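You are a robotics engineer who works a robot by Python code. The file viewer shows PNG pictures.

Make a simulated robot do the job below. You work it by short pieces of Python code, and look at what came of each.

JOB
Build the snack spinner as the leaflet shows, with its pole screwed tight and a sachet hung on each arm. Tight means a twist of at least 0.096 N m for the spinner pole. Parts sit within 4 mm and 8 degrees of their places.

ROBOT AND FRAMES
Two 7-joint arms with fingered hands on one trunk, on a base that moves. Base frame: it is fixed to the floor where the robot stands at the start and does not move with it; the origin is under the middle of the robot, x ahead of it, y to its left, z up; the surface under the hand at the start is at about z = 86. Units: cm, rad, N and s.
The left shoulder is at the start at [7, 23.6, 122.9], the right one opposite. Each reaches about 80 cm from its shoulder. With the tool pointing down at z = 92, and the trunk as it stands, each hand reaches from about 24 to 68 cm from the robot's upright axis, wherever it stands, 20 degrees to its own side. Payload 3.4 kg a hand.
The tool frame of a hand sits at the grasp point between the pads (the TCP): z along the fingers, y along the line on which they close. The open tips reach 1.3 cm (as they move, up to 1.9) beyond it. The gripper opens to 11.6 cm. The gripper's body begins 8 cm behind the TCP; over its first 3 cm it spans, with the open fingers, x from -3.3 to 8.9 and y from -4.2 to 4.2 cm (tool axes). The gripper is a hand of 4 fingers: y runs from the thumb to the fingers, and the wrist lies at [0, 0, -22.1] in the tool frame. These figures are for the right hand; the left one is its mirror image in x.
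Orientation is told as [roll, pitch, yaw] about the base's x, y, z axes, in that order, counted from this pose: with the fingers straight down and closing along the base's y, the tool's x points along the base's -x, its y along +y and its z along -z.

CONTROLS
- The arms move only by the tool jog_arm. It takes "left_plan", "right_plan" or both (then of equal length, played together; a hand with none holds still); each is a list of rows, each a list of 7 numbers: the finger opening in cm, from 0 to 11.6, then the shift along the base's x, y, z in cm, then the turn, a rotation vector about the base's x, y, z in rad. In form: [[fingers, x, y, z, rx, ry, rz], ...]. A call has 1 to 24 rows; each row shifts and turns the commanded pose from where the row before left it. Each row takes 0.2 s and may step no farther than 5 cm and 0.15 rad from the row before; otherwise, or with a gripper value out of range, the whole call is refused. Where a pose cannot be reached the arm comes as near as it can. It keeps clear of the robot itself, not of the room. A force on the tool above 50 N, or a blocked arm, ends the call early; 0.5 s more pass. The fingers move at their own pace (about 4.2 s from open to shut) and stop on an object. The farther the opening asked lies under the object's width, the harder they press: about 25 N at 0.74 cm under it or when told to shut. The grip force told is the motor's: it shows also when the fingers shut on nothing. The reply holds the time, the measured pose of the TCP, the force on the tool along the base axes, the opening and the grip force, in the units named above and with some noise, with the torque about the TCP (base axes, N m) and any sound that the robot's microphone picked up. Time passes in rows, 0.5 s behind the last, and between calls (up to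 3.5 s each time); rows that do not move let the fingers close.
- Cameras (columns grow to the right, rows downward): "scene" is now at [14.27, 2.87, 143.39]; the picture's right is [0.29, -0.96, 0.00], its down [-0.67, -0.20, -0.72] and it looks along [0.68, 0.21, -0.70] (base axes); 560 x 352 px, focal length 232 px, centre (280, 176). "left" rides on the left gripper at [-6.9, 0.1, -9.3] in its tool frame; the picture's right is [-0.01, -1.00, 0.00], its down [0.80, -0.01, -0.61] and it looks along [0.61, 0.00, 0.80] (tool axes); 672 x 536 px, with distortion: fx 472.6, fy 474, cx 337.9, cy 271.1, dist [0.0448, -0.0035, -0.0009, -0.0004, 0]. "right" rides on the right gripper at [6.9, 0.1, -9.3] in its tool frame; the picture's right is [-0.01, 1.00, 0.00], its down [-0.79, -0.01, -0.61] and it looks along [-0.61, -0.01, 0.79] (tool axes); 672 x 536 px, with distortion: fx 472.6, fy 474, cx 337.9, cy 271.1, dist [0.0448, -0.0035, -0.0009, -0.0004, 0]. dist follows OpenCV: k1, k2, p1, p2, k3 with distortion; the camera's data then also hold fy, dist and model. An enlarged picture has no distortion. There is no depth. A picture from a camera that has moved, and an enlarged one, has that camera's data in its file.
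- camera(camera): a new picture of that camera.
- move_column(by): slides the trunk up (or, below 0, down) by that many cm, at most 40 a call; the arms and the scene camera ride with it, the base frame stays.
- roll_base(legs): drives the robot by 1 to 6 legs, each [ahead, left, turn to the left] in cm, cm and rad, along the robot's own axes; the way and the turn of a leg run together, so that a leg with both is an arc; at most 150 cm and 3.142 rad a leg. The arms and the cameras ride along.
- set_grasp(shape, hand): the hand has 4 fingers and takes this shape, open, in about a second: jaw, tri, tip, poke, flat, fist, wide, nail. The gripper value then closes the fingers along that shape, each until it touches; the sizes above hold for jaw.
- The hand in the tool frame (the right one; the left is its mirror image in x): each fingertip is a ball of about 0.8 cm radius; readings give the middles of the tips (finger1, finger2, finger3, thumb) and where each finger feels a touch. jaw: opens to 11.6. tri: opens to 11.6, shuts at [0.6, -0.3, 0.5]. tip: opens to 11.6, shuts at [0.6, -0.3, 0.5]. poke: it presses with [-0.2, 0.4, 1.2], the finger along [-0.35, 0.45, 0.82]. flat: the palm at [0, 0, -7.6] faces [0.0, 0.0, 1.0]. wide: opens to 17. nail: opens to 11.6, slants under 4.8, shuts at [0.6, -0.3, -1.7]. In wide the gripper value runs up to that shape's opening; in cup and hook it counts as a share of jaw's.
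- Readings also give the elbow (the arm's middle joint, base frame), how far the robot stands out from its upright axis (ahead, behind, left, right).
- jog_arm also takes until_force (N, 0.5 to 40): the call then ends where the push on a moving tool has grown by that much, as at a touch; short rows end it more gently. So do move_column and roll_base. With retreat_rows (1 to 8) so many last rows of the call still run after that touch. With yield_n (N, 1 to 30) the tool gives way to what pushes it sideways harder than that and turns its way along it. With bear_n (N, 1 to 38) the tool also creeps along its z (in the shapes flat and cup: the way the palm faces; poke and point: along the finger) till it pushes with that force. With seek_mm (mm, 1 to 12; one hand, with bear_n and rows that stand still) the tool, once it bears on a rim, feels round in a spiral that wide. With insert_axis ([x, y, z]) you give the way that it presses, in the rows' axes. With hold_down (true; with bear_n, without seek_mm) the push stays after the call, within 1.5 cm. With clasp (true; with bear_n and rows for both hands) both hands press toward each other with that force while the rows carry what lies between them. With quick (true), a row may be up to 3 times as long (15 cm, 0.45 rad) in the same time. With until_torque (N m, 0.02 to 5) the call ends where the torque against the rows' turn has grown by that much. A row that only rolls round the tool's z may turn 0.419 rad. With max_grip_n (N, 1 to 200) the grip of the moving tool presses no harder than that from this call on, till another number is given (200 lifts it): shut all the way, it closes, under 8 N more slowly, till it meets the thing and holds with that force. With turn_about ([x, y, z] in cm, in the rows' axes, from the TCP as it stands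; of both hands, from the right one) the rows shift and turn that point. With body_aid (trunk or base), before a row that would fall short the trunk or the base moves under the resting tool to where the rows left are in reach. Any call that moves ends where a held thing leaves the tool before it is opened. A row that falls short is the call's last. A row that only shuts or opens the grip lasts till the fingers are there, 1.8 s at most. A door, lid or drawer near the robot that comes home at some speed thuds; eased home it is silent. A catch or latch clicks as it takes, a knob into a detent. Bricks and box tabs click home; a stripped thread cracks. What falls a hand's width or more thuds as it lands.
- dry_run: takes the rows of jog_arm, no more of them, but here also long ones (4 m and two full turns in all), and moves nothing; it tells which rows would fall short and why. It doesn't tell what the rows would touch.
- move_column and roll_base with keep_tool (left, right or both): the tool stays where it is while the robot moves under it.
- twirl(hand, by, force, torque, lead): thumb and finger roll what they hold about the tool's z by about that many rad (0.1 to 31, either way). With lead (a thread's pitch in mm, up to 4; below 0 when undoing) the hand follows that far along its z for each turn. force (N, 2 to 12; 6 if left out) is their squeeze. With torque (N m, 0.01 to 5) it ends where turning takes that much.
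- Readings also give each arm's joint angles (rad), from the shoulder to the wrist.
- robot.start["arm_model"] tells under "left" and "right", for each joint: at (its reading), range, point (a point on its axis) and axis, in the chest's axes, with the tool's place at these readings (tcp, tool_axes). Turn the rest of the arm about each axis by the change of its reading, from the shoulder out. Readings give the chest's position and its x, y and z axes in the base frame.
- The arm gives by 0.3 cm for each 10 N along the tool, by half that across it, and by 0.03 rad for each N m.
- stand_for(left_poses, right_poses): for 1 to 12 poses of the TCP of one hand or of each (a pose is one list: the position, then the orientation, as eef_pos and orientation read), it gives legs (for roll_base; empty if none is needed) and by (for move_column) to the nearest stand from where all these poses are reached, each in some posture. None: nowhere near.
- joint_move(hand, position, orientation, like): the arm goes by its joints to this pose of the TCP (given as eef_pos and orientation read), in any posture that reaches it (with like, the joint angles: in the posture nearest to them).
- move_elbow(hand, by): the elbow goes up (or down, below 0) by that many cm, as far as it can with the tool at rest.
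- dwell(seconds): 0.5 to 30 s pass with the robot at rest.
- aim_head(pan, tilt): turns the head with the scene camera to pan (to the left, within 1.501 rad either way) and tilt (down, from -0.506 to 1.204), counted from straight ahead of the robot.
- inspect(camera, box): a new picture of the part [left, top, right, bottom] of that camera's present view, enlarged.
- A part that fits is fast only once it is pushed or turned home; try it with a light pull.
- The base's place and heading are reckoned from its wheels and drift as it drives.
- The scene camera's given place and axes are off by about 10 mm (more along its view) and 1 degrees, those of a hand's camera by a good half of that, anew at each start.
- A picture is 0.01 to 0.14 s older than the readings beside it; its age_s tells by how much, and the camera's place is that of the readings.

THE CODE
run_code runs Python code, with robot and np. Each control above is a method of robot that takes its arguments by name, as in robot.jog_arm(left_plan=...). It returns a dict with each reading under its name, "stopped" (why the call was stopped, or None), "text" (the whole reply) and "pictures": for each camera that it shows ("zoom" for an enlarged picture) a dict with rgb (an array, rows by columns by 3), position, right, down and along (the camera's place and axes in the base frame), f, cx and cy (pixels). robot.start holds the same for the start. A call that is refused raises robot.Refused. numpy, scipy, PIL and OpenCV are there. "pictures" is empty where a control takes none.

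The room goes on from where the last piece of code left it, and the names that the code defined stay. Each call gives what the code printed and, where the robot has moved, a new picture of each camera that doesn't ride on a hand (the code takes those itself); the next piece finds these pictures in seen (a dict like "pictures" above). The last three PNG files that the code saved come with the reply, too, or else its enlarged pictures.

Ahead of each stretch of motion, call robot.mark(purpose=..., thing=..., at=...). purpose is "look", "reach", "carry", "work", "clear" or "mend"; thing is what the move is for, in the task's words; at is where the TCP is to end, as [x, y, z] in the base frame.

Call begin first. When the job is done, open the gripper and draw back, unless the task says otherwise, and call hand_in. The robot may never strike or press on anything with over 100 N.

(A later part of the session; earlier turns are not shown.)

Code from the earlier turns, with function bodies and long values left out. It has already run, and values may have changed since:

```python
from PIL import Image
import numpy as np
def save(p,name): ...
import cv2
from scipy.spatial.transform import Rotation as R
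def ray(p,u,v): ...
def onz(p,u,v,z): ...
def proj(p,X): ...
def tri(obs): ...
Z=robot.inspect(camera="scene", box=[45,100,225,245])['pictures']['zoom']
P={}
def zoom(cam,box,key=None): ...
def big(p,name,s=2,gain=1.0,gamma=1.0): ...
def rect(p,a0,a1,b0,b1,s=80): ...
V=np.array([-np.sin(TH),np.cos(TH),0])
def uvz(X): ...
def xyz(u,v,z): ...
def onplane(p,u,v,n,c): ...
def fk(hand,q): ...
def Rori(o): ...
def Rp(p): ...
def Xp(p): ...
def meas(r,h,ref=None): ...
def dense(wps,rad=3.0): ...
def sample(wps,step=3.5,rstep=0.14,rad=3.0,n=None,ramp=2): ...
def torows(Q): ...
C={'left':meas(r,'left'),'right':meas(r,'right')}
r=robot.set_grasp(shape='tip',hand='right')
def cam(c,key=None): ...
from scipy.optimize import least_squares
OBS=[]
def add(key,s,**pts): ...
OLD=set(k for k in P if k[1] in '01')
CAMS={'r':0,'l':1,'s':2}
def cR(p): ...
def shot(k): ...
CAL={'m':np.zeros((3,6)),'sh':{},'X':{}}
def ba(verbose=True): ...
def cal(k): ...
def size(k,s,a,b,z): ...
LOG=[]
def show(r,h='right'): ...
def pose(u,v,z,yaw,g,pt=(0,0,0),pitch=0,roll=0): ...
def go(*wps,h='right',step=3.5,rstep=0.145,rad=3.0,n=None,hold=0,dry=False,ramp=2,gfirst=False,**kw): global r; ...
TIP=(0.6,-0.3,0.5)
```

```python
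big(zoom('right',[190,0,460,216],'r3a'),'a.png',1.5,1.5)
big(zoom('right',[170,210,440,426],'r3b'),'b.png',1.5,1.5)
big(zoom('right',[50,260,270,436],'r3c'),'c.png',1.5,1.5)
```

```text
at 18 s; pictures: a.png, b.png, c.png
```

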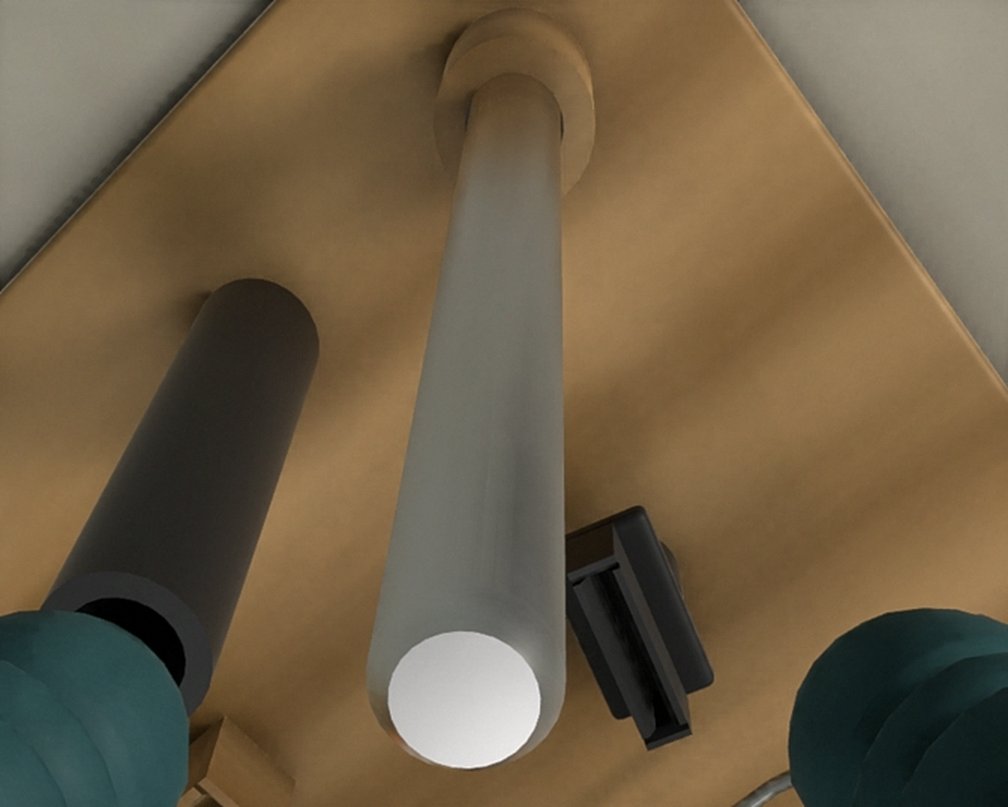

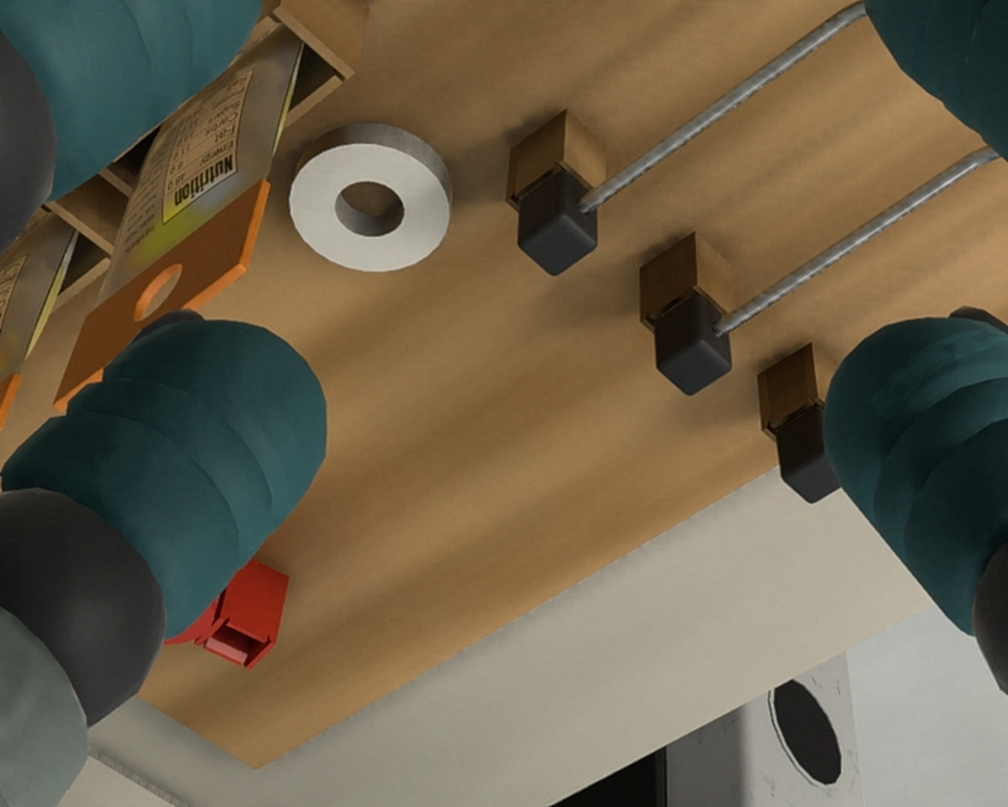

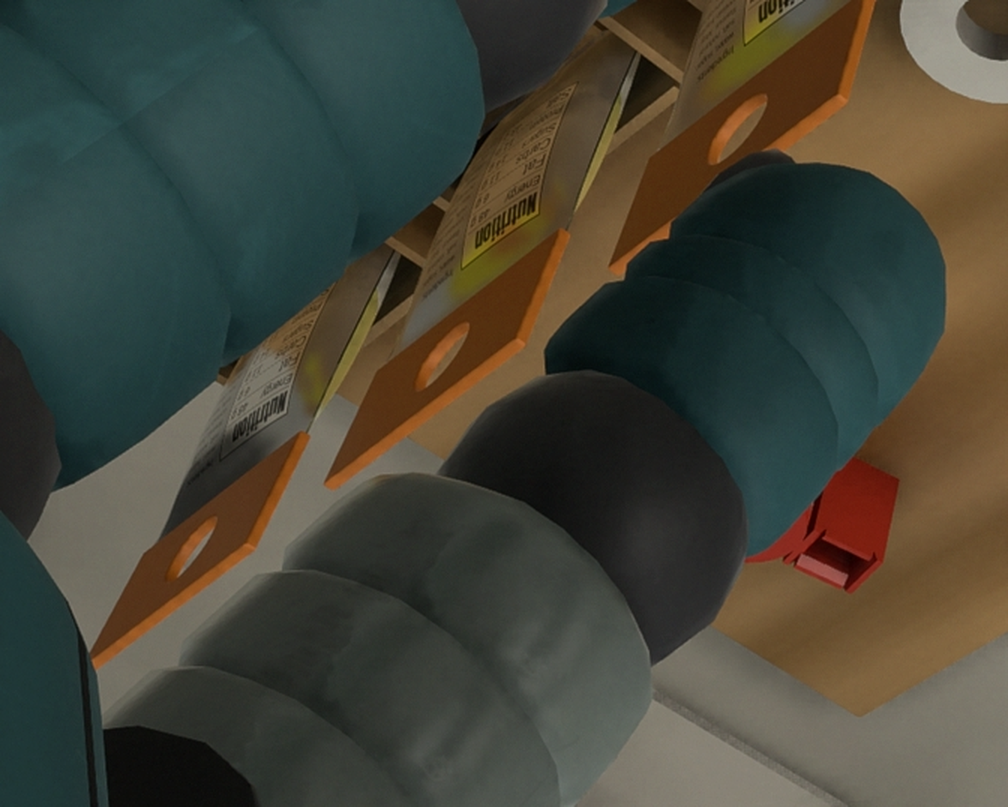

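```python
add('r3a',1.5,pole=(464.5,700.5),holder=(514,123))
add('r3b',1.5,washer=(369.5,208.5),s1R=(244,267),s1L=(59,408))
add('r3c',1.5,s2R=(522,342),s2L=(330,485),s3R=(251,546),s3L=(95,665))
ba()
def TP(r,h='right'): return np.array(r[h+'_eef_pos'],float),Rori(r[h+'_orientation'])
def overlay(k,pts,name,s=1.5,gain=1.5,circ=None,lines=None,gamma=1.0):
    p=cal(k); a=(np.clip(p['rgb'].astype(float)/255*gain,0,1)**gamma*255).astype(np.uint8)
    a=cv2.resize(a,None,fx=s,fy=s,interpolation=cv2.INTER_CUBIC)
    def px(X): return (proj(p,X)+0.5)*s-0.5
    for X in pts:
        q=px(X); cv2.drawMarker(a,(int(round(q[0])),int(round(q[1]))),(255,0,255),cv2.MARKER_CROSS,12,1)
    for Ln in (lines or []):
        cv2.polylines(a,[np.round(px(np.array(Ln))*16).astype(np.int32)],False,(0,255,0),1,cv2.LINE_AA,4)
    Image.fromarray(a).save(name)
def circle(c,rad,n=(0,0,1)):
    n=np.array(n,float);n/=np.linalg.norm(n); a=np.cross(n,[0.3,0.9,0.1]);a/=np.linalg.norm(a);b=np.cross(n,a)
    t=np.linspace(0,2*np.pi,65)[:,None]; return np.array(c)+rad*(np.cos(t)*a+np.sin(t)*b)
x,M=TP(r); tips=[x+M@np.array(t) for t in r['right_fingertips']]
o=cal('R3')['position']
overlay('R3',tips,'a.png',lines=[circle(t,0.8,t-o) for t in tips])
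print(M.T@(np.array(P['R3']['position'])-x), M.T@cR(P['R3']))
print('pole in tool',M.T@(xyz(*CAL['X']['pole'])-x), CAL['sh'][shot('R3')])
```

```text
mount [[0.3329, -0.1311, 0.158, 0.0027, 0.0009, -0.0009], [0.1941, -0.0899, -0.5932, 0.006, 0.0047, 0.0035], [0.3826, 0.3962, 1.2209, 0.01, 0.0089, 0.0015]] 
sd [0.068 0.169 0.213 0.002 0.002 0.003] od [0.482 0.273 0.   ] rms 0.8393078189173279
outl []
bBL [82.84 18.78 87.11] [0.16 0.19 0.33]
bBR [ 82.97 -22.84  87.1 ] [0.09 0.08 0.34]
hBL [79.96 15.34 89.09] [0.14 0.18 0.32]
hBR [79.98  2.42 89.03] [0.1  0.13 0.34]
hTL [80.01 15.31 95.83] [0.12 0.14 0.29]
hTR [80.1   2.45 95.8 ] [0.09 0.1  0.29]
holder [ 79.1  -18.96  90.1 ] [0.07 0.06 0.32]
hub [62.41 12.11 89.87] [0.13 0.14 0.29]
pole [ 79.09 -18.94 111.06] [0.06 0.06 0.27]
s1H [72.53 -2.06 96.28] [0.11 0.09 0.3 ]
s1L [72.61  0.67 97.68] [0.08 0.09 0.28]
s1R [72.62 -4.8  97.64] [0.07 0.07 0.29]
s2L [72.61  8.61 97.65] [0.1  0.12 0.28]
s2R [72.6   3.14 97.66] [0.09 0.1  0.28]
s3L [72.57 16.47 97.65] [0.12 0.14 0.27]
s3R [72.61 11.09 97.66] [0.1  0.12 0.28]
stud [80.22 34.76 89.93] [0.17 0.2  0.3 ]
tip1 [ 55.69 -16.05  90.83] [0.11 0.09 0.32]
tip2 [ 60.7  -16.05  90.74] [0.1  0.08 0.31]
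tip3 [ 65.66 -16.03  90.74] [0.09 0.07 0.31]
tube [ 79.06 -11.99 101.13] [0.06 0.06 0.29]
washer [67.75 -1.66 88.13] [0.09 0.08 0.3 ]
[ 7.103  0.179 -9.279] [[-0.011 -0.795 -0.606]
 [ 1.    -0.008 -0.008]
 [ 0.001 -0.606  0.795]]
pole in tool [ 0.576 -0.241  3.467] [ 0.01  -0.016  0.018 -0.     0.     0.001]
at 18 s; pictures: a.png
```

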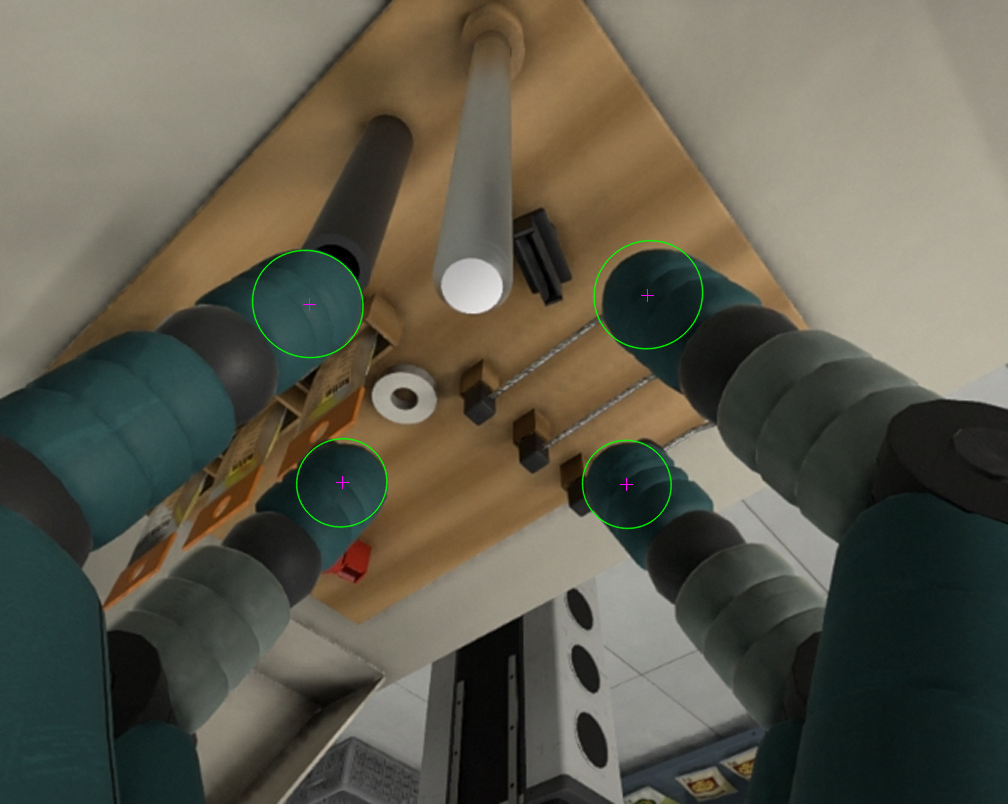

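```python
PIN=(1.9,0,0.5)
go(pose(79.05,-19.03,109.8,140,3.6,PIN),step=2.5)
def grip(g,n=2,h='right',**kw):
    global r
    r=robot.jog_arm(**{h+'_plan':[[g,0,0,0,0,0,0]]*n},**kw); C[h][6]=g; show(r,h); print(r[h+'_fingertips'])
grip(0,2,max_grip_n=12)
print(r['text'])
big(cam('right','R4'),'a.png',1.5,1.3)
```

```text
t 18.9 stop None | uvz [ 77.61 -17.8  110.18] rpy [ -0.1  -0.2 139.9] dcmd [ 0.02  0.01 -0.12] | w 3.38 gf 0.0 F [-0.3  0.1  0.5] T [ 0.03  0.01 -0.02]
   right joints allow a turn about the tool's z of [3.665, -2.269]
t 21.1 stop None | uvz [ 77.62 -17.81 110.14] rpy [ -0.2  -0.3 139.9] dcmd [ 0.03  0.   -0.16] | w 0.67 gf 12.7 F [-0.5  0.1 -0.9] T [ 0.    0.03 -0.02]
   left_mean force [-0.11, 0.12, 0.05]
   right_mean force [-0.06, 0.02, 0.12]
   right_touch [[1.81, 1.07, 0.42], None, None, [1.72, -0.54, 0.4]]
   right joints allow a turn about the tool's z of [3.665, -2.269]
[[1.89, 1.36, 0.48], [-1.99, 0.52, 0.28], [-1.9, -0.49, 0.27], [1.93, -1.09, 0.37]]
clock: 21.1
left_eef_pos: [57.68, 71.7, 125.2]
left_orientation: [0.025, -1.557, -1.052]
left_contact_force: [0.1, 0.4, -0.5]
left_mean force: [-0.11, 0.12, 0.05]
left_wrist_torque: [0.02, 0.0, 0.03]
left_gripper_width: 11.56
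left_gripper_force: 0.0
left_shape: jaw
left_fingertips: [[-1.83, 6.54, 0.46], [1.83, 6.59, 0.52], [1.92, -6.56, 0.46], [-1.9, -6.57, 0.59]]
left_joint angles: [2.124, 2.061, -2.332, 1.854, 2.864, -1.267, -0.18]
left_elbow: [17.9, 81.06, 131.36]
right_eef_pos: [79.44, -5.61, 110.14]
right_orientation: [-0.003, -0.006, 2.597]
right_contact_force: [-0.5, 0.0, -0.9]
right_mean force: [-0.06, 0.02, 0.12]
right_wrist_torque: [0.0, 0.03, -0.02]
right_gripper_width: 0.67
right_gripper_force: 12.7
right_shape: tip
right_fingertips: [[1.89, 1.36, 0.48], [-1.99, 0.52, 0.28], [-1.9, -0.49, 0.27], [1.93, -1.09, 0.37]]
right_touch: [[1.81, 1.07, 0.42], -, -, [1.72, -0.54, 0.4]]
right_joint angles: [1.459, 1.337, -1.641, 1.531, -1.585, 1.391, -0.674]
right_elbow: [50.23, -13.16, 137.97]
right joints allow a turn about the tool's z of: [3.665, -2.269]
trunk travel left (down, up): [-89.6, 4.4]
robot x, y, heading: [26.48, 32.95, 0.156]
stands out: [54.0, 26.3, 58.7, 55.2]
chest position: [26.96, 33.13, 139.08]
chest axes: [[0.9878, 0.1556, -0.0016], [-0.1556, 0.9878, 0.0001], [0.0016, 0.0002, 1.0]]
head pan, tilt: [-0.251, 1.051]
at 21 s; pictures: scene, a.png
```

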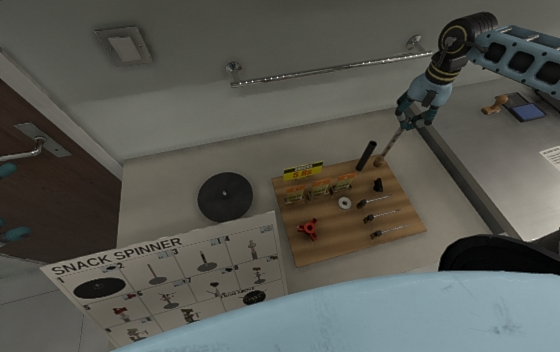

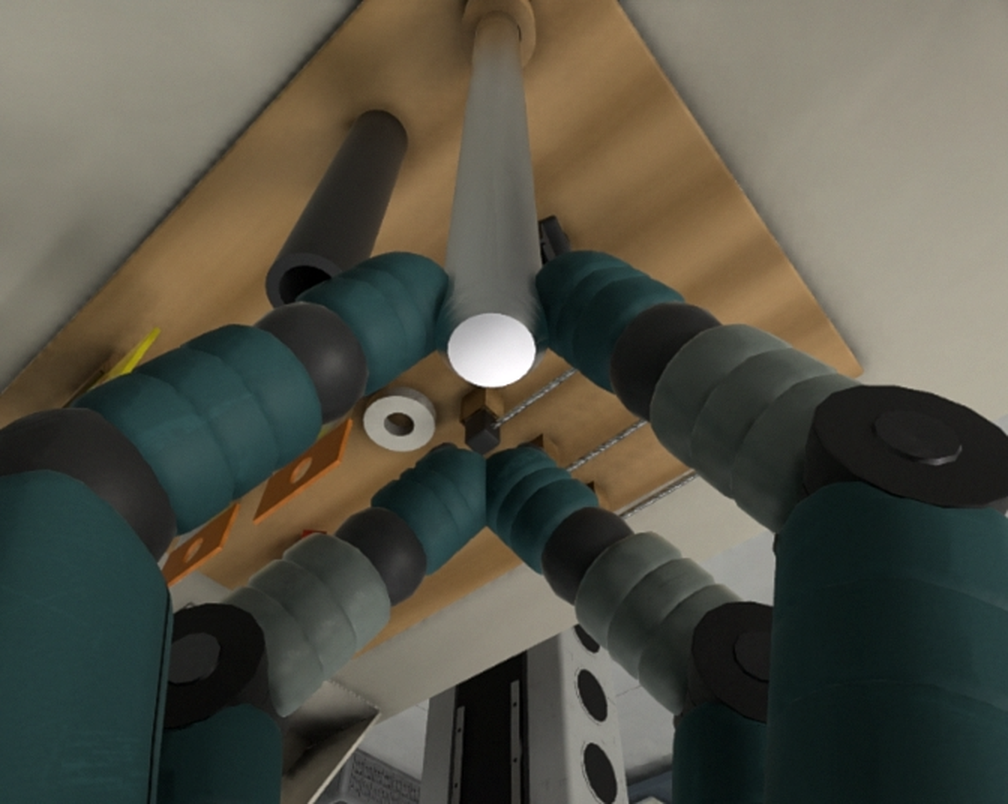

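```python
robot.mark(purpose="carry", thing="spinner pole", at=list(xyz(80.2,34.8,112.5)))
go(pose(79.05,-19.03,115.3,140,0,PIN),step=1.5)
print(r['right_fingertips'])
big(cam('right','R5'),'a.png',1,1.3)
go(pose(84.5,-16,118,150,0,PIN),pose(84.5,20,119,260,0,PIN),pose(80.22,34.76,116,300,0,PIN),pose(80.22,34.76,113.8,300,0,PIN),dry=True)
```

```text
t 22.9 stop None | uvz [ 77.66 -17.73 115.81] rpy [ -0.2  -0.3 139.9] dcmd [0.07 0.08 0.01] | w 0.67 gf 12.1 F [-1.1 -0.3 -0.4] T [ 0.05  0.03 -0.01]
   right_touch [[1.81, 1.02, 0.28], None, None, [1.78, -0.57, 0.4]]
   right joints allow a turn about the tool's z of [3.665, -2.269]
[[1.89, 1.36, 0.48], [-1.99, 0.52, 0.28], [-1.9, -0.49, 0.27], [1.93, -1.09, 0.37]]
23 every row is in reach
right fingertips at the last pose, as now bent (base frame): [[75.1, 47.7, 113.8], [76.7, 44.1, 114.0], [75.9, 43.5, 114.0], [73.0, 46.1, 113.9]]
at 23 s; pictures: scene, a.png
```

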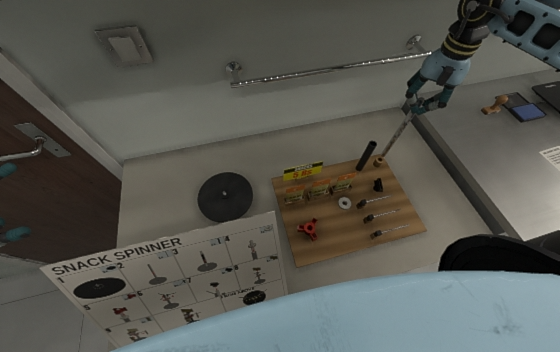

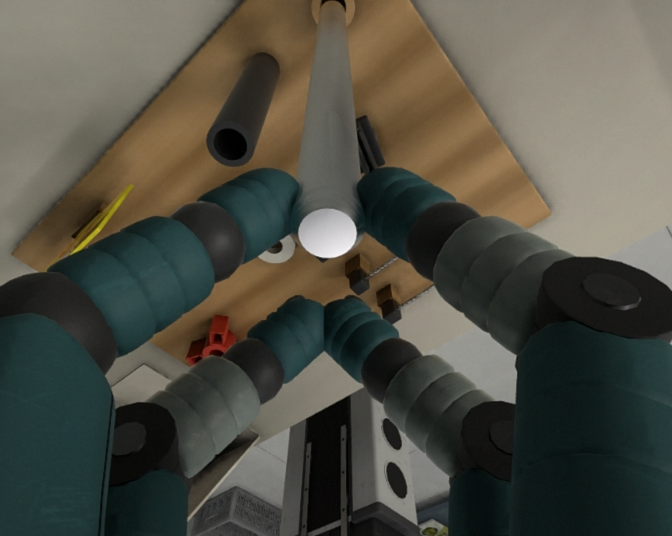

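```python
go(pose(85,-17,118,150,0,PIN),pose(84.5,20,119,260,0,PIN),pose(80.22,34.76,116,300,0,PIN),pose(80.22,34.76,113.6,300,0,PIN),ramp=3)
print(r['right_joint angles'],r['right_fingertips'])
def zat(c,X,w,key,name=None,s=1.5,gain=1.5,gamma=1.0):
    P[c[0]+'tmp']=cam(c); q=proj(cal(c[0]+'tmp'),xyz(*X)); W,H=(560,352) if c=='scene' else (672,536); hh=w*H/W
    x0=np.clip(q[0]-w/2,0,W-w); y0=np.clip(q[1]-hh/2,0,H-hh)
    p=zoom(c,[x0,y0,x0+w,y0+hh],key)
    if name: big(p,name,s,gain,gamma)
    return p
zat('left',(80.22,34.76,91),112,'l6','a.png')
zat('scene',(80.22,34.76,91),93,'s6','b.png',2)
zat('right',(80.22,34.76,91),112,'r6','c.png',1)
```

```text
t 24.8 stop stopped in row 8 (right hand): the held thing left the tool; the commanded pose is now the measured one | uvz [ 83.6   -4.9  118.75] rpy [  0.1   0.  184.3] dcmd [  2.43 -38.02   4.65] | w 0.0 gf 7.1 F [-0.2 -0.5 -0.4] T [-0.03 -0.02  0.01]
   right joints allow a turn about the tool's z of [4.189, -1.745]
   stopped in row 8 (right hand) the held thing left the tool; the commanded pose is now the measured one
[1.623, 1.023, -1.583, 1.508, -1.545, 1.604, -1.161] [[1.92, 0.75, 0.5], [-1.96, 0.72, 0.47], [-1.95, -0.71, 0.48], [1.94, -0.62, 0.55]]
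at 25 s; pictures: scene, a.png, b.png, c.png
```

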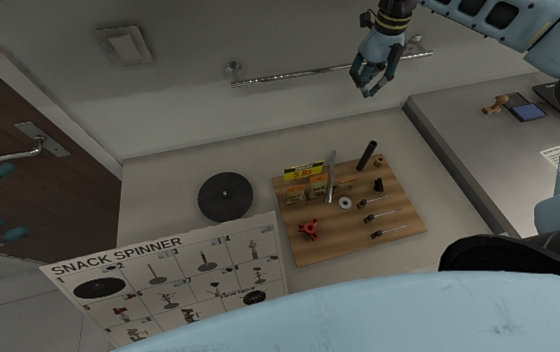

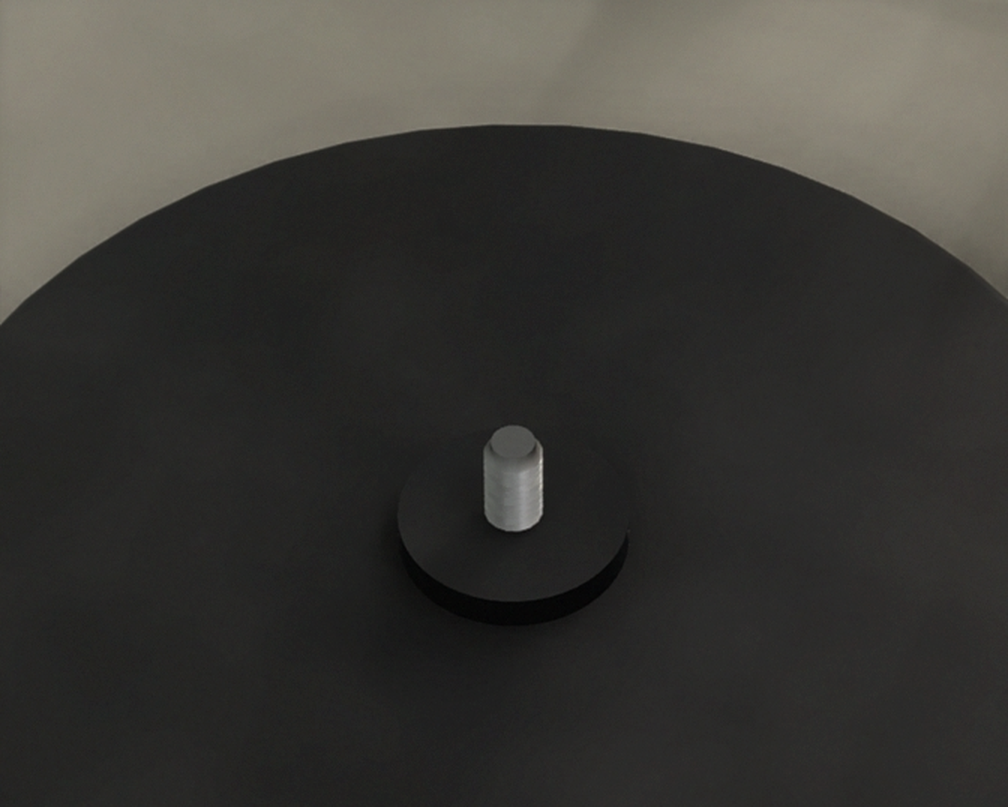

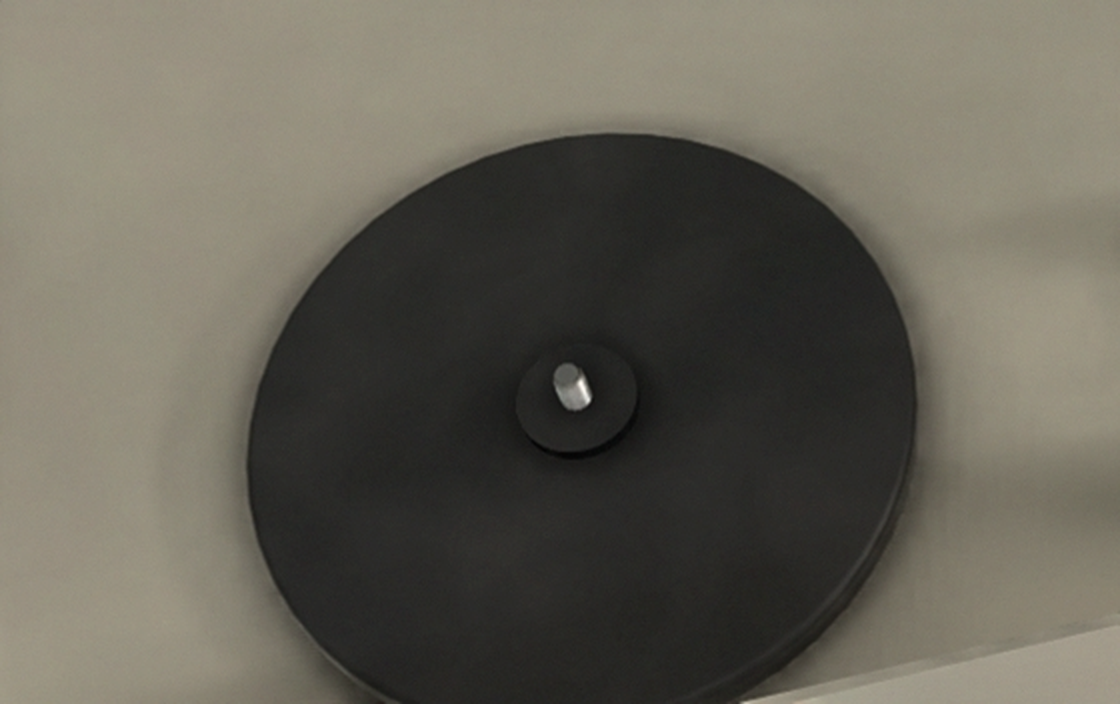

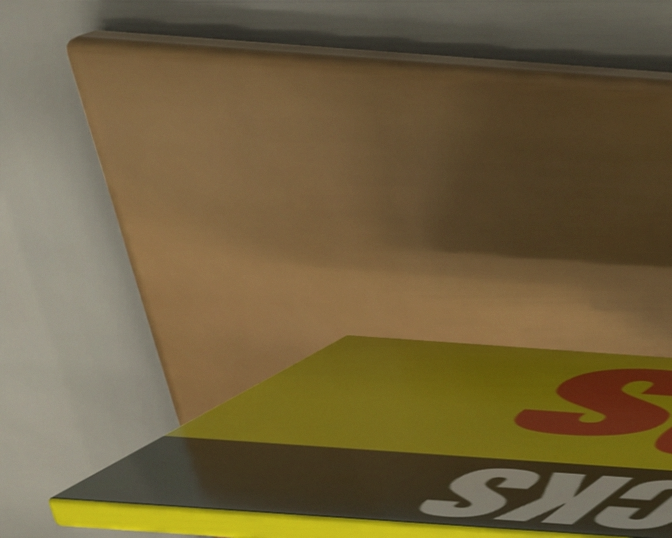

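```python
print(r['text'])
C['right']=meas(r,'right',C['right']); C['right'][5]=np.radians(184.3); C['right'][6]=0
big(zoom('scene',[262,132,412,226],'s7'),'a.png',2,1.5)
big(zoom('left',[320,110,570,310],'l7'),'b.png',1.5,1.3)
big(cam('right','R7'),'c.png',1.5,1.3)
```

```text
clock: 24.8
left_eef_pos: [57.81, 71.92, 125.18]
left_orientation: [0.0, -1.559, -1.029]
left_contact_force: [0.3, -0.4, 0.6]
left_wrist_torque: [0.0, 0.0, 0.0]
left_gripper_width: 11.56
left_gripper_force: 0.1
left_shape: jaw
left_fingertips: [[-1.83, 6.54, 0.46], [1.83, 6.59, 0.52], [1.92, -6.56, 0.46], [-1.9, -6.57, 0.59]]
left_joint angles: [2.115, 2.059, -2.323, 1.855, 2.869, -1.267, -0.18]
left_elbow: [17.9, 81.06, 131.36]
right_eef_pos: [83.35, 8.06, 118.75]
right_orientation: [0.001, 0.0, -2.911]
right_contact_force: [-0.1, -0.5, -0.4]
right_wrist_torque: [-0.03, -0.02, 0.01]
right_gripper_width: 0.0
right_gripper_force: 7.1
right_shape: tip
right_fingertips: [[1.92, 0.75, 0.5], [-1.96, 0.72, 0.47], [-1.95, -0.71, 0.48], [1.94, -0.62, 0.55]]
right_joint angles: [1.623, 1.023, -1.583, 1.508, -1.545, 1.604, -1.161]
right_elbow: [57.3, -8.21, 140.01]
right joints allow a turn about the tool's z of: [4.189, -1.745]
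trunk travel left (down, up): [-89.6, 4.4]
robot x, y, heading: [26.48, 32.95, 0.156]
stands out: [61.7, 26.3, 58.8, 51.6]
chest position: [27.0, 33.26, 138.85]
chest axes: [[0.9878, 0.1556, -0.002], [-0.1556, 0.9878, -0.0008], [0.0019, 0.0011, 1.0]]
head pan, tilt: [-0.251, 1.051]
stopped in row 8 (right hand): the held thing left the tool; the commanded pose is now the measured one
at 25 s; pictures: a.png, b.png, c.png
```

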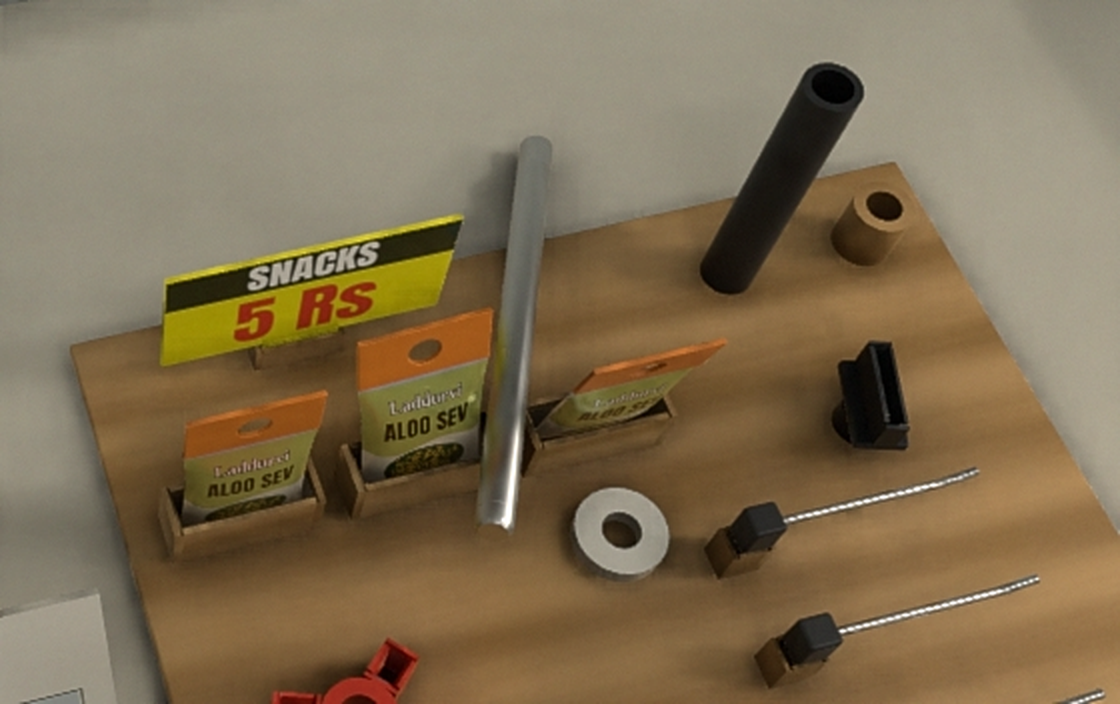

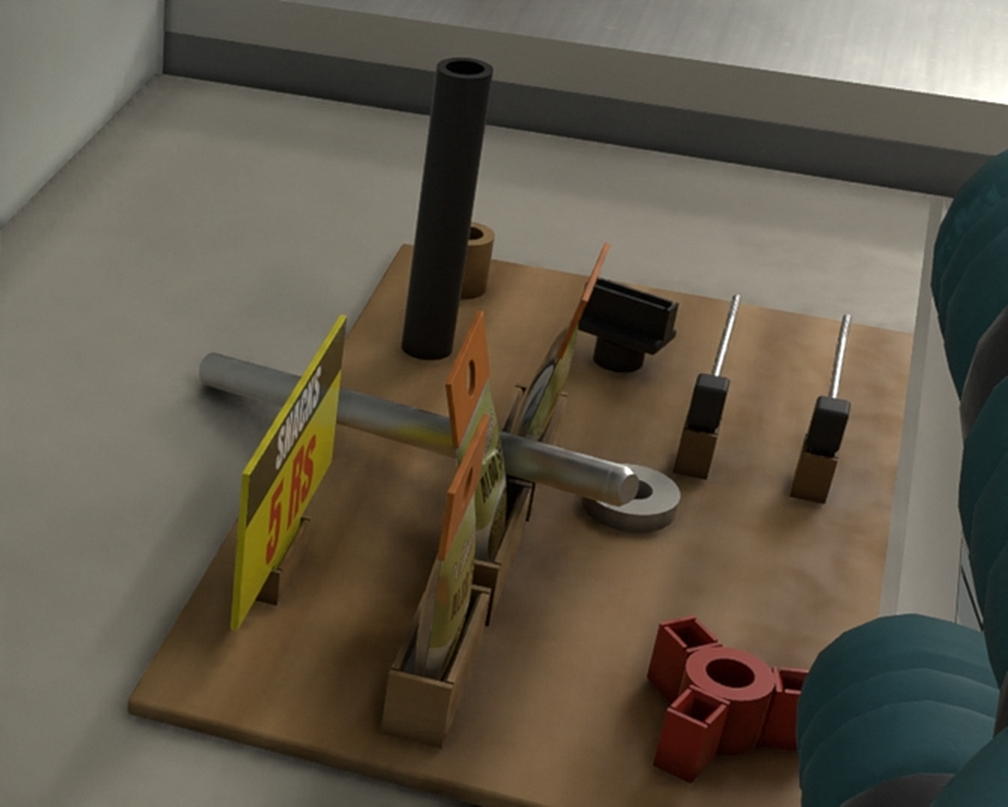

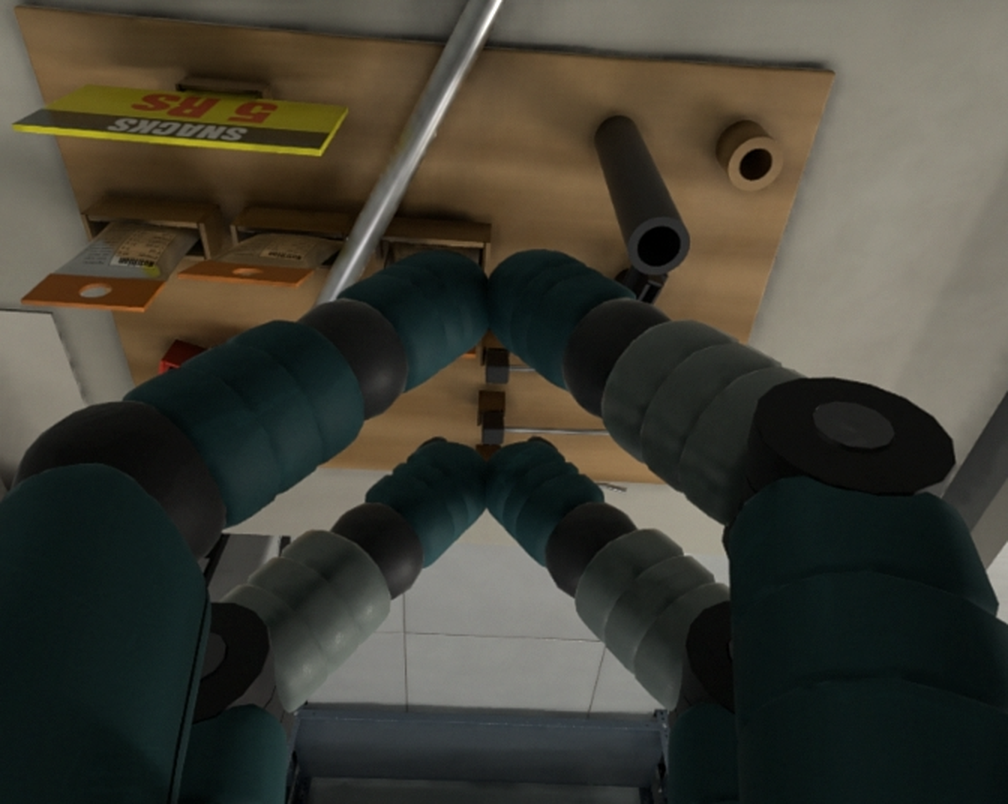

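```python
def blob(p,seed,thr,cmp='gt',up=4):
    g=cv2.resize(p['rgb'].astype(np.float32).mean(2),None,fx=up,fy=up,interpolation=cv2.INTER_CUBIC)
    m=((g>thr) if cmp=='gt' else (g<thr)).astype(np.uint8); n,l=cv2.connectedComponents(m)
    mm=(l==l[int(seed[1]*up),int(seed[0]*up)]).astype(np.uint8)
    c=max(cv2.findContours(mm,cv2.RETR_EXTERNAL,cv2.CHAIN_APPROX_NONE)[0],key=len)[:,0].astype(np.float32)
    return (c+0.5)/up-0.5
MN=R.from_matrix(np.array([[-0.011,-0.795,-0.606],[1,-0.008,-0.008],[0.001,-0.606,0.795]])).as_matrix(); PN=np.array([6.93,0.1,-9.28])
def tcam(k):
    p=dict(P[k]); e=CAL['m'][0]; p['position']=PN+MN@e[:3]; M=MN@R.from_rotvec(e[3:]).as_matrix(); p['right'],p['down'],p['along']=M.T; return p
for k,sd in (('R3',(314,190)),('R4',(328,233)),('R5',(327,232))):
    g=P[k]['rgb'].mean(2); thr=(g[sd[1],sd[0]]+g[sd[1]-35,sd[0]])/2
    c=blob(P[k],sd,thr); p=tcam(k)
    X=np.array([onz(p,u,v,0) for u,v in c[::4]]); A=np.c_[2*X[:,:2],np.ones(len(X))]; s=np.linalg.lstsq(A,(X[:,:2]**2).sum(1),rcond=None)[0]; rad=np.sqrt(s[2]+s[0]**2+s[1]**2)
    print(k,cv2.fitEllipse(c),p['position']+(np.r_[s[:2],0]-p['position'])*0.6/rad)
def T3(*obs):
    X,e=tri([(cal(k),(u+.5)/s-.5,(v+.5)/s-.5) for k,s,u,v in obs]); return uvz(X),e
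print(T3(('s7',2,496,527),('l7',1.5,629,487)), T3(('s7',2,535,150),('l7',1.5,211,370)))
big(zoom('scene',[290,140,400,209],'s8'),'a.png',2,1.5)
big(zoom('right',[170,0,420,200],'r8'),'b.png',1.5,1.5)
```

```text
R3 ((314.3831481933594, 190.27056884765625), (36.485713958740234, 40.74978256225586), 96.5704345703125) [ 0.363 -0.342  3.531]
R4 ((327.6016540527344, 233.26637268066406), (48.52009201049805, 57.664955139160156), 89.12027740478516) [ 1.578  0.156 -0.73 ]
R5 ((327.36444091796875, 233.0509490966797), (48.737586975097656, 57.750091552734375), 90.22987365722656) [ 1.597  0.151 -0.752]
(array([67.589,  4.975, 92.47 ]), [0.04, 0.04]) (array([87.868, -5.685, 87.46 ]), [0.14, 0.14])
at 25 s; pictures: a.png, b.png
```

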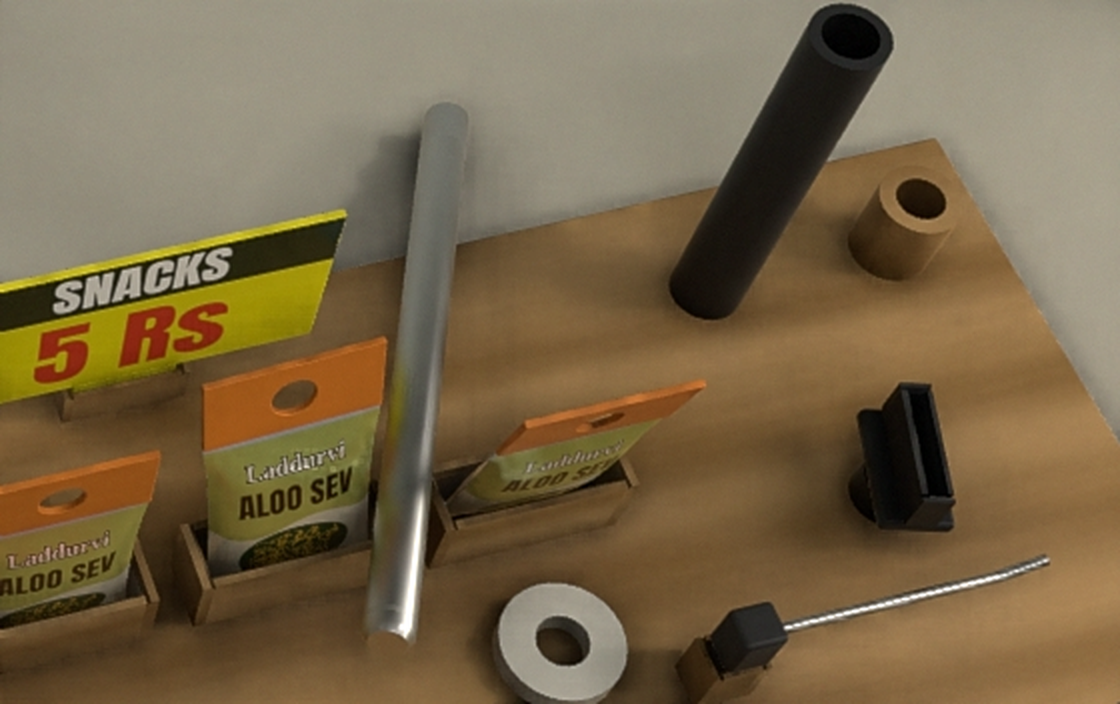

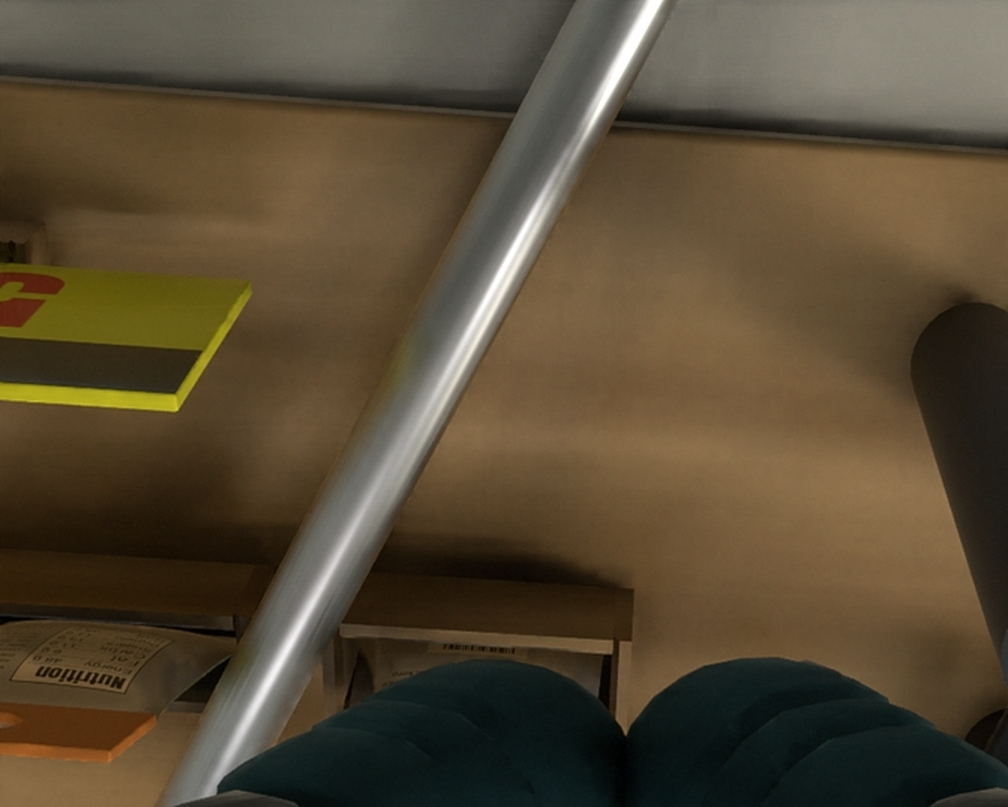

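```python
big(zoom('scene',[220,190,340,266],'s9'),'a.png',2,1.5)
big(zoom('left',[400,130,672,480],'l9'),'b.png',1.5,1.3)
big(zoom('right',[0,150,220,420],'r9'),'c.png',1.5,1.5)
```

```text
at 25 s; pictures: a.png, b.png, c.png
```

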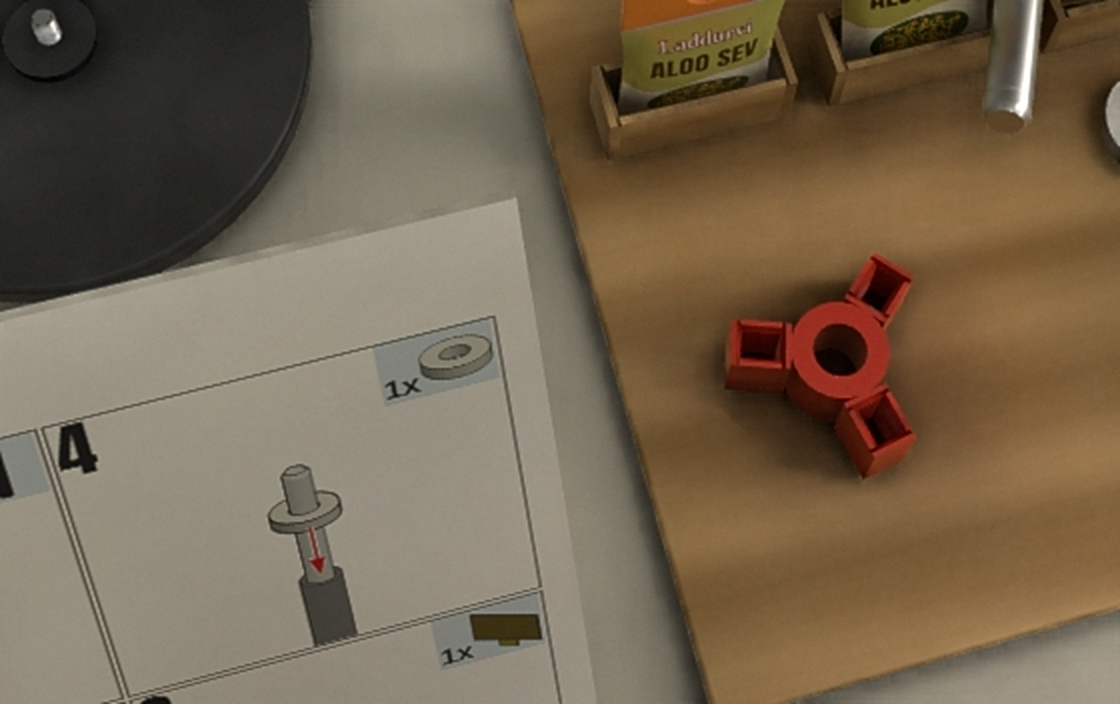

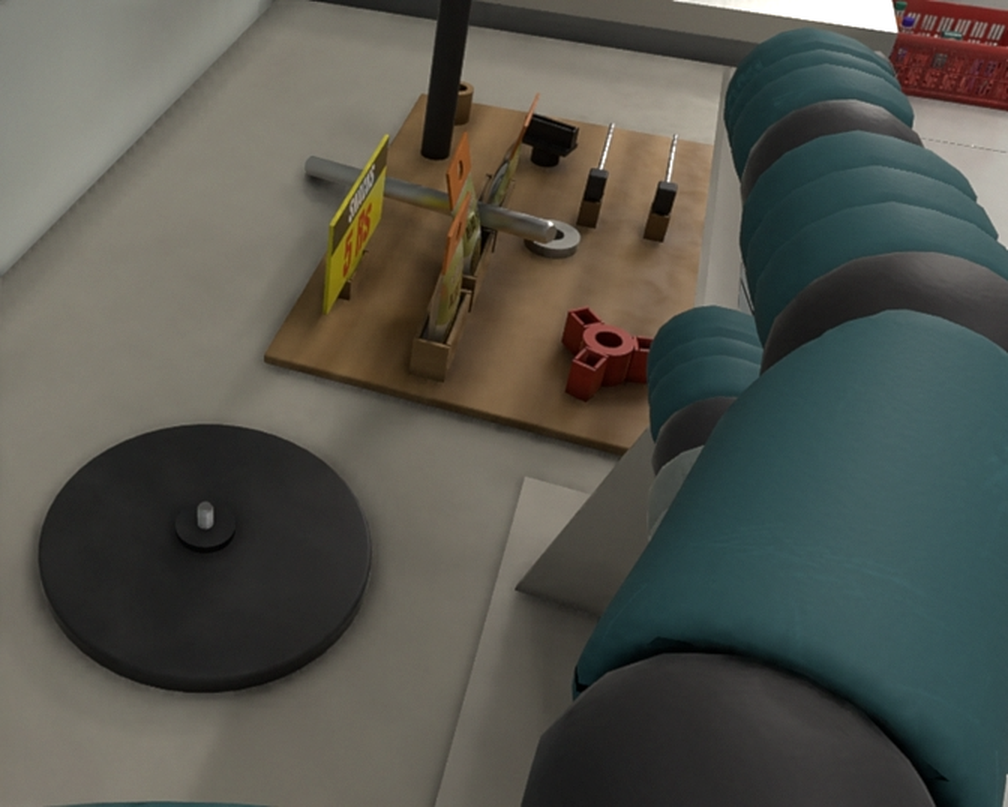

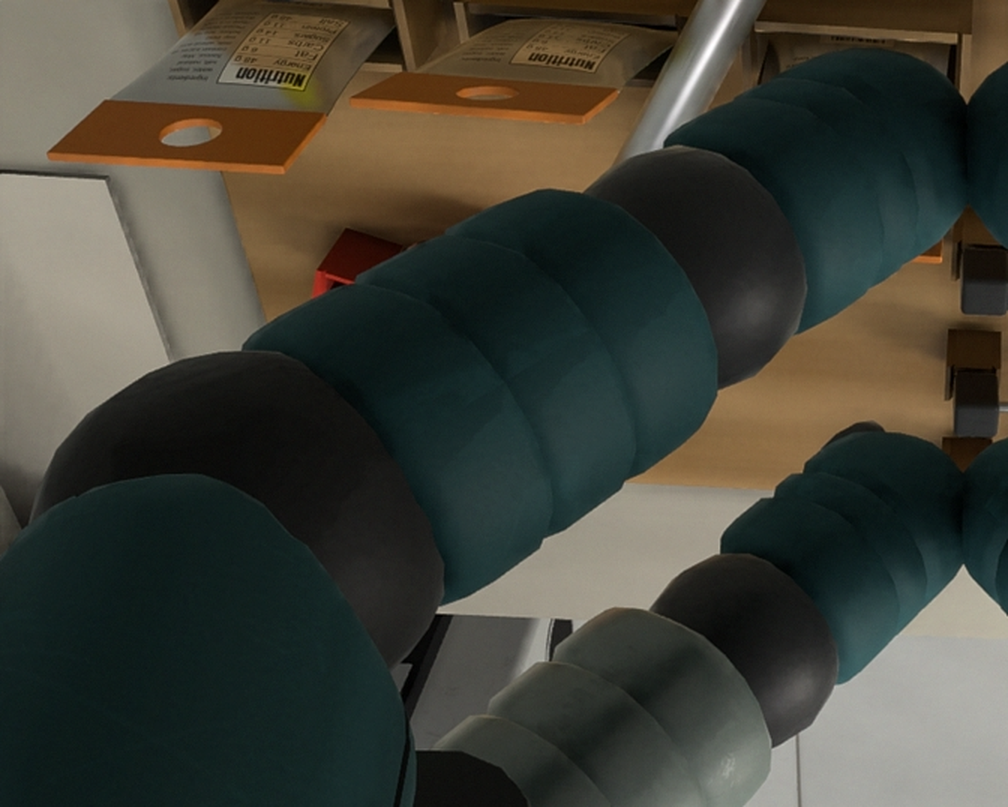

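```python
def OZ(k,s,u,v,z): return uvz(onz(cal(k),(u+.5)/s-.5,(v+.5)/s-.5,z))
P['s0leaf']=Z
pz=cal('s0leaf'); pz['position']=pz['position']+[0.48,0.27,0]
X,e=tri([(pz,466,55),(cal('s9'),517/2,198/2)]); print('leaf TR',uvz(X),e)
X,e=tri([(pz,79,24),(cal('S3'),38,265)]); print('leaf TL',uvz(X),e)
print('leaf BR',uvz(onz(pz,464,329,86.8)),'plate',OZ('l9',1.5,524,478,86.8),OZ('r9',1.5,107,180,86.8),'strut',OZ('l9',1.5,516,589,86.8))
print('sach2',T3(('s8',2,386,339),('l7',1.5,482,312),('r9',1.5,585,121)),T3(('s8',2,204,386),('l7',1.5,449,379),('r9',1.5,352,103)))
print('sach1',T3(('s8',2,705,382),('l7',1.5,608,244)),T3(('s8',2,526,421),('l7',1.5,590,289)))
def fitline(obs,A0,B0,rad):
    rays=[ray(cal(k),(u+.5)/s-.5,(v+.5)/s-.5) for k,s,u,v in obs]
    A0=xyz(*A0);B0=xyz(*B0); d=(B0-A0)/np.linalg.norm(B0-A0); a=np.cross(d,[0.1,0.2,0.97]) if abs(d[2])<0.8 else np.cross(d,[1,0,0]); a/=np.linalg.norm(a); b=np.cross(d,a)
    def AB(x): return A0+x[0]*a+x[1]*b,B0+x[2]*a+x[3]*b
    def res(x):
        A,B=AB(x); o=[]
        for oo,dd in rays:
            n=np.cross(B-A,dd); o.append(abs((A-oo)@n)/np.linalg.norm(n)-rad)
        return o
    s=least_squares(res,np.zeros(4)); A,B=AB(s.x); return uvz(A),uvz(B),np.round(s.fun,2)
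A_,B_,e=fitline([('s8',2,422,130),('s8',2,468,130),('s8',2,367,610),('s8',2,419,610),('r8',1.5,573,0),('r8',1.5,675,0),('r8',1.5,165,800),('r8',1.5,320,660),('l7',1.5,230,357),('l7',1.5,215,390),('l7',1.5,610,460),('l7',1.5,600,499)],(88.3,-5.9,87.35),(67.59,4.975,92.47),0.8)
print(A_,B_,e,np.linalg.norm(A_-B_))
```

```text
leaf TR [ 60.656  22.597 113.688] [0.22, 0.22]
leaf TL [ 61.241  64.231 113.582] [0.09, 0.09]
leaf BR [47.366 23.417 86.8  ] plate [65.234 22.716 86.8  ] [65.152 22.995 86.8  ] strut [64.159 30.964 86.8  ]
sach2 (array([74.396,  3.727, 97.911]), [0.12, 0.07, 0.11]) (array([74.37 ,  9.166, 97.768]), [0.17, 0.14, 0.13])
sach1 (array([70.929, -4.778, 97.624]), [0.1, 0.1]) (array([70.74 ,  0.953, 98.296]), [0.13, 0.13])
[88.292 -5.938 87.399] [67.646  5.036 92.567] [-0.06  0.05 -0.1  -0.01  0.03 -0.04 -0.01 -0.13  0.03  0.04 -0.03 -0.02] 23.945780994207237
at 25 s; pictures: none, as the robot has not moved
```

```python
# fingertip outlines tie the hand camera to the fingers
FT=[('r3a',(1.92,2.57,0.5),[(789,745),(800,685),(840,635),(890,612),(930,608)]),('r3a',(1.88,-2.57,0.5),[(189,745),(180,690),(140,640),(90,615),(50,610)]),
    ('r3b',(-1.86,-2.6,0.5),[(326,420),(312,370),(270,332),(225,320),(318,460)]),('r3b',(-1.9,2.6,0.5),[(826,415),(838,370),(880,330),(925,319),(836,465)])]
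def ftres(x):
    o=[]
    for k,c,pts in FT:
        p=tcam(k); p['position']=p['position']+x[:3]
        for u,v in pts:
            oo,d=ray(p,(u+.5)/1.5-.5,(v+.5)/1.5-.5); o.append(np.linalg.norm(np.cross(np.array(c)-oo,d))-x[3])
    return np.r_[o,x[0]*0.5]
s=least_squares(ftres,[0,0,0,0.8]); print(s.x,np.round(s.fun,2))
dP=(B_-A_)/np.linalg.norm(B_-A_); G=A_+8.2*dP; yawP=np.degrees(np.arctan2(dP[1],dP[0]))-180; pitP=np.degrees(np.arcsin(dP[2])); print(G,yawP,pitP)
robot.mark(purpose="mend", thing="spinner pole", at=list(xyz(*G)))
go(pose(*G,yawP,3.2,(0,0,16),pitch=pitP),pose(*G,yawP,3.2,(0,0,0.35),pitch=pitP),dry=True)
```

```text
[0.138 0.021 0.112 0.757] [-0.01 -0.02 -0.04 -0.05 -0.04 -0.    0.02  0.02  0.02  0.02 -0.01 -0.
 -0.01  0.   -0.01  0.02  0.03  0.02  0.01  0.02  0.07]
[81.222 -2.18  89.169] -27.993025413495275 12.463953078116495
32 every row is in reach
right fingertips at the last pose, as now bent (base frame): [[79.1, 11.5, 89.4], [82.6, 10.2, 88.5], [82.2, 8.9, 88.5], [78.7, 10.2, 89.4]]
at 25 s; pictures: scene
```

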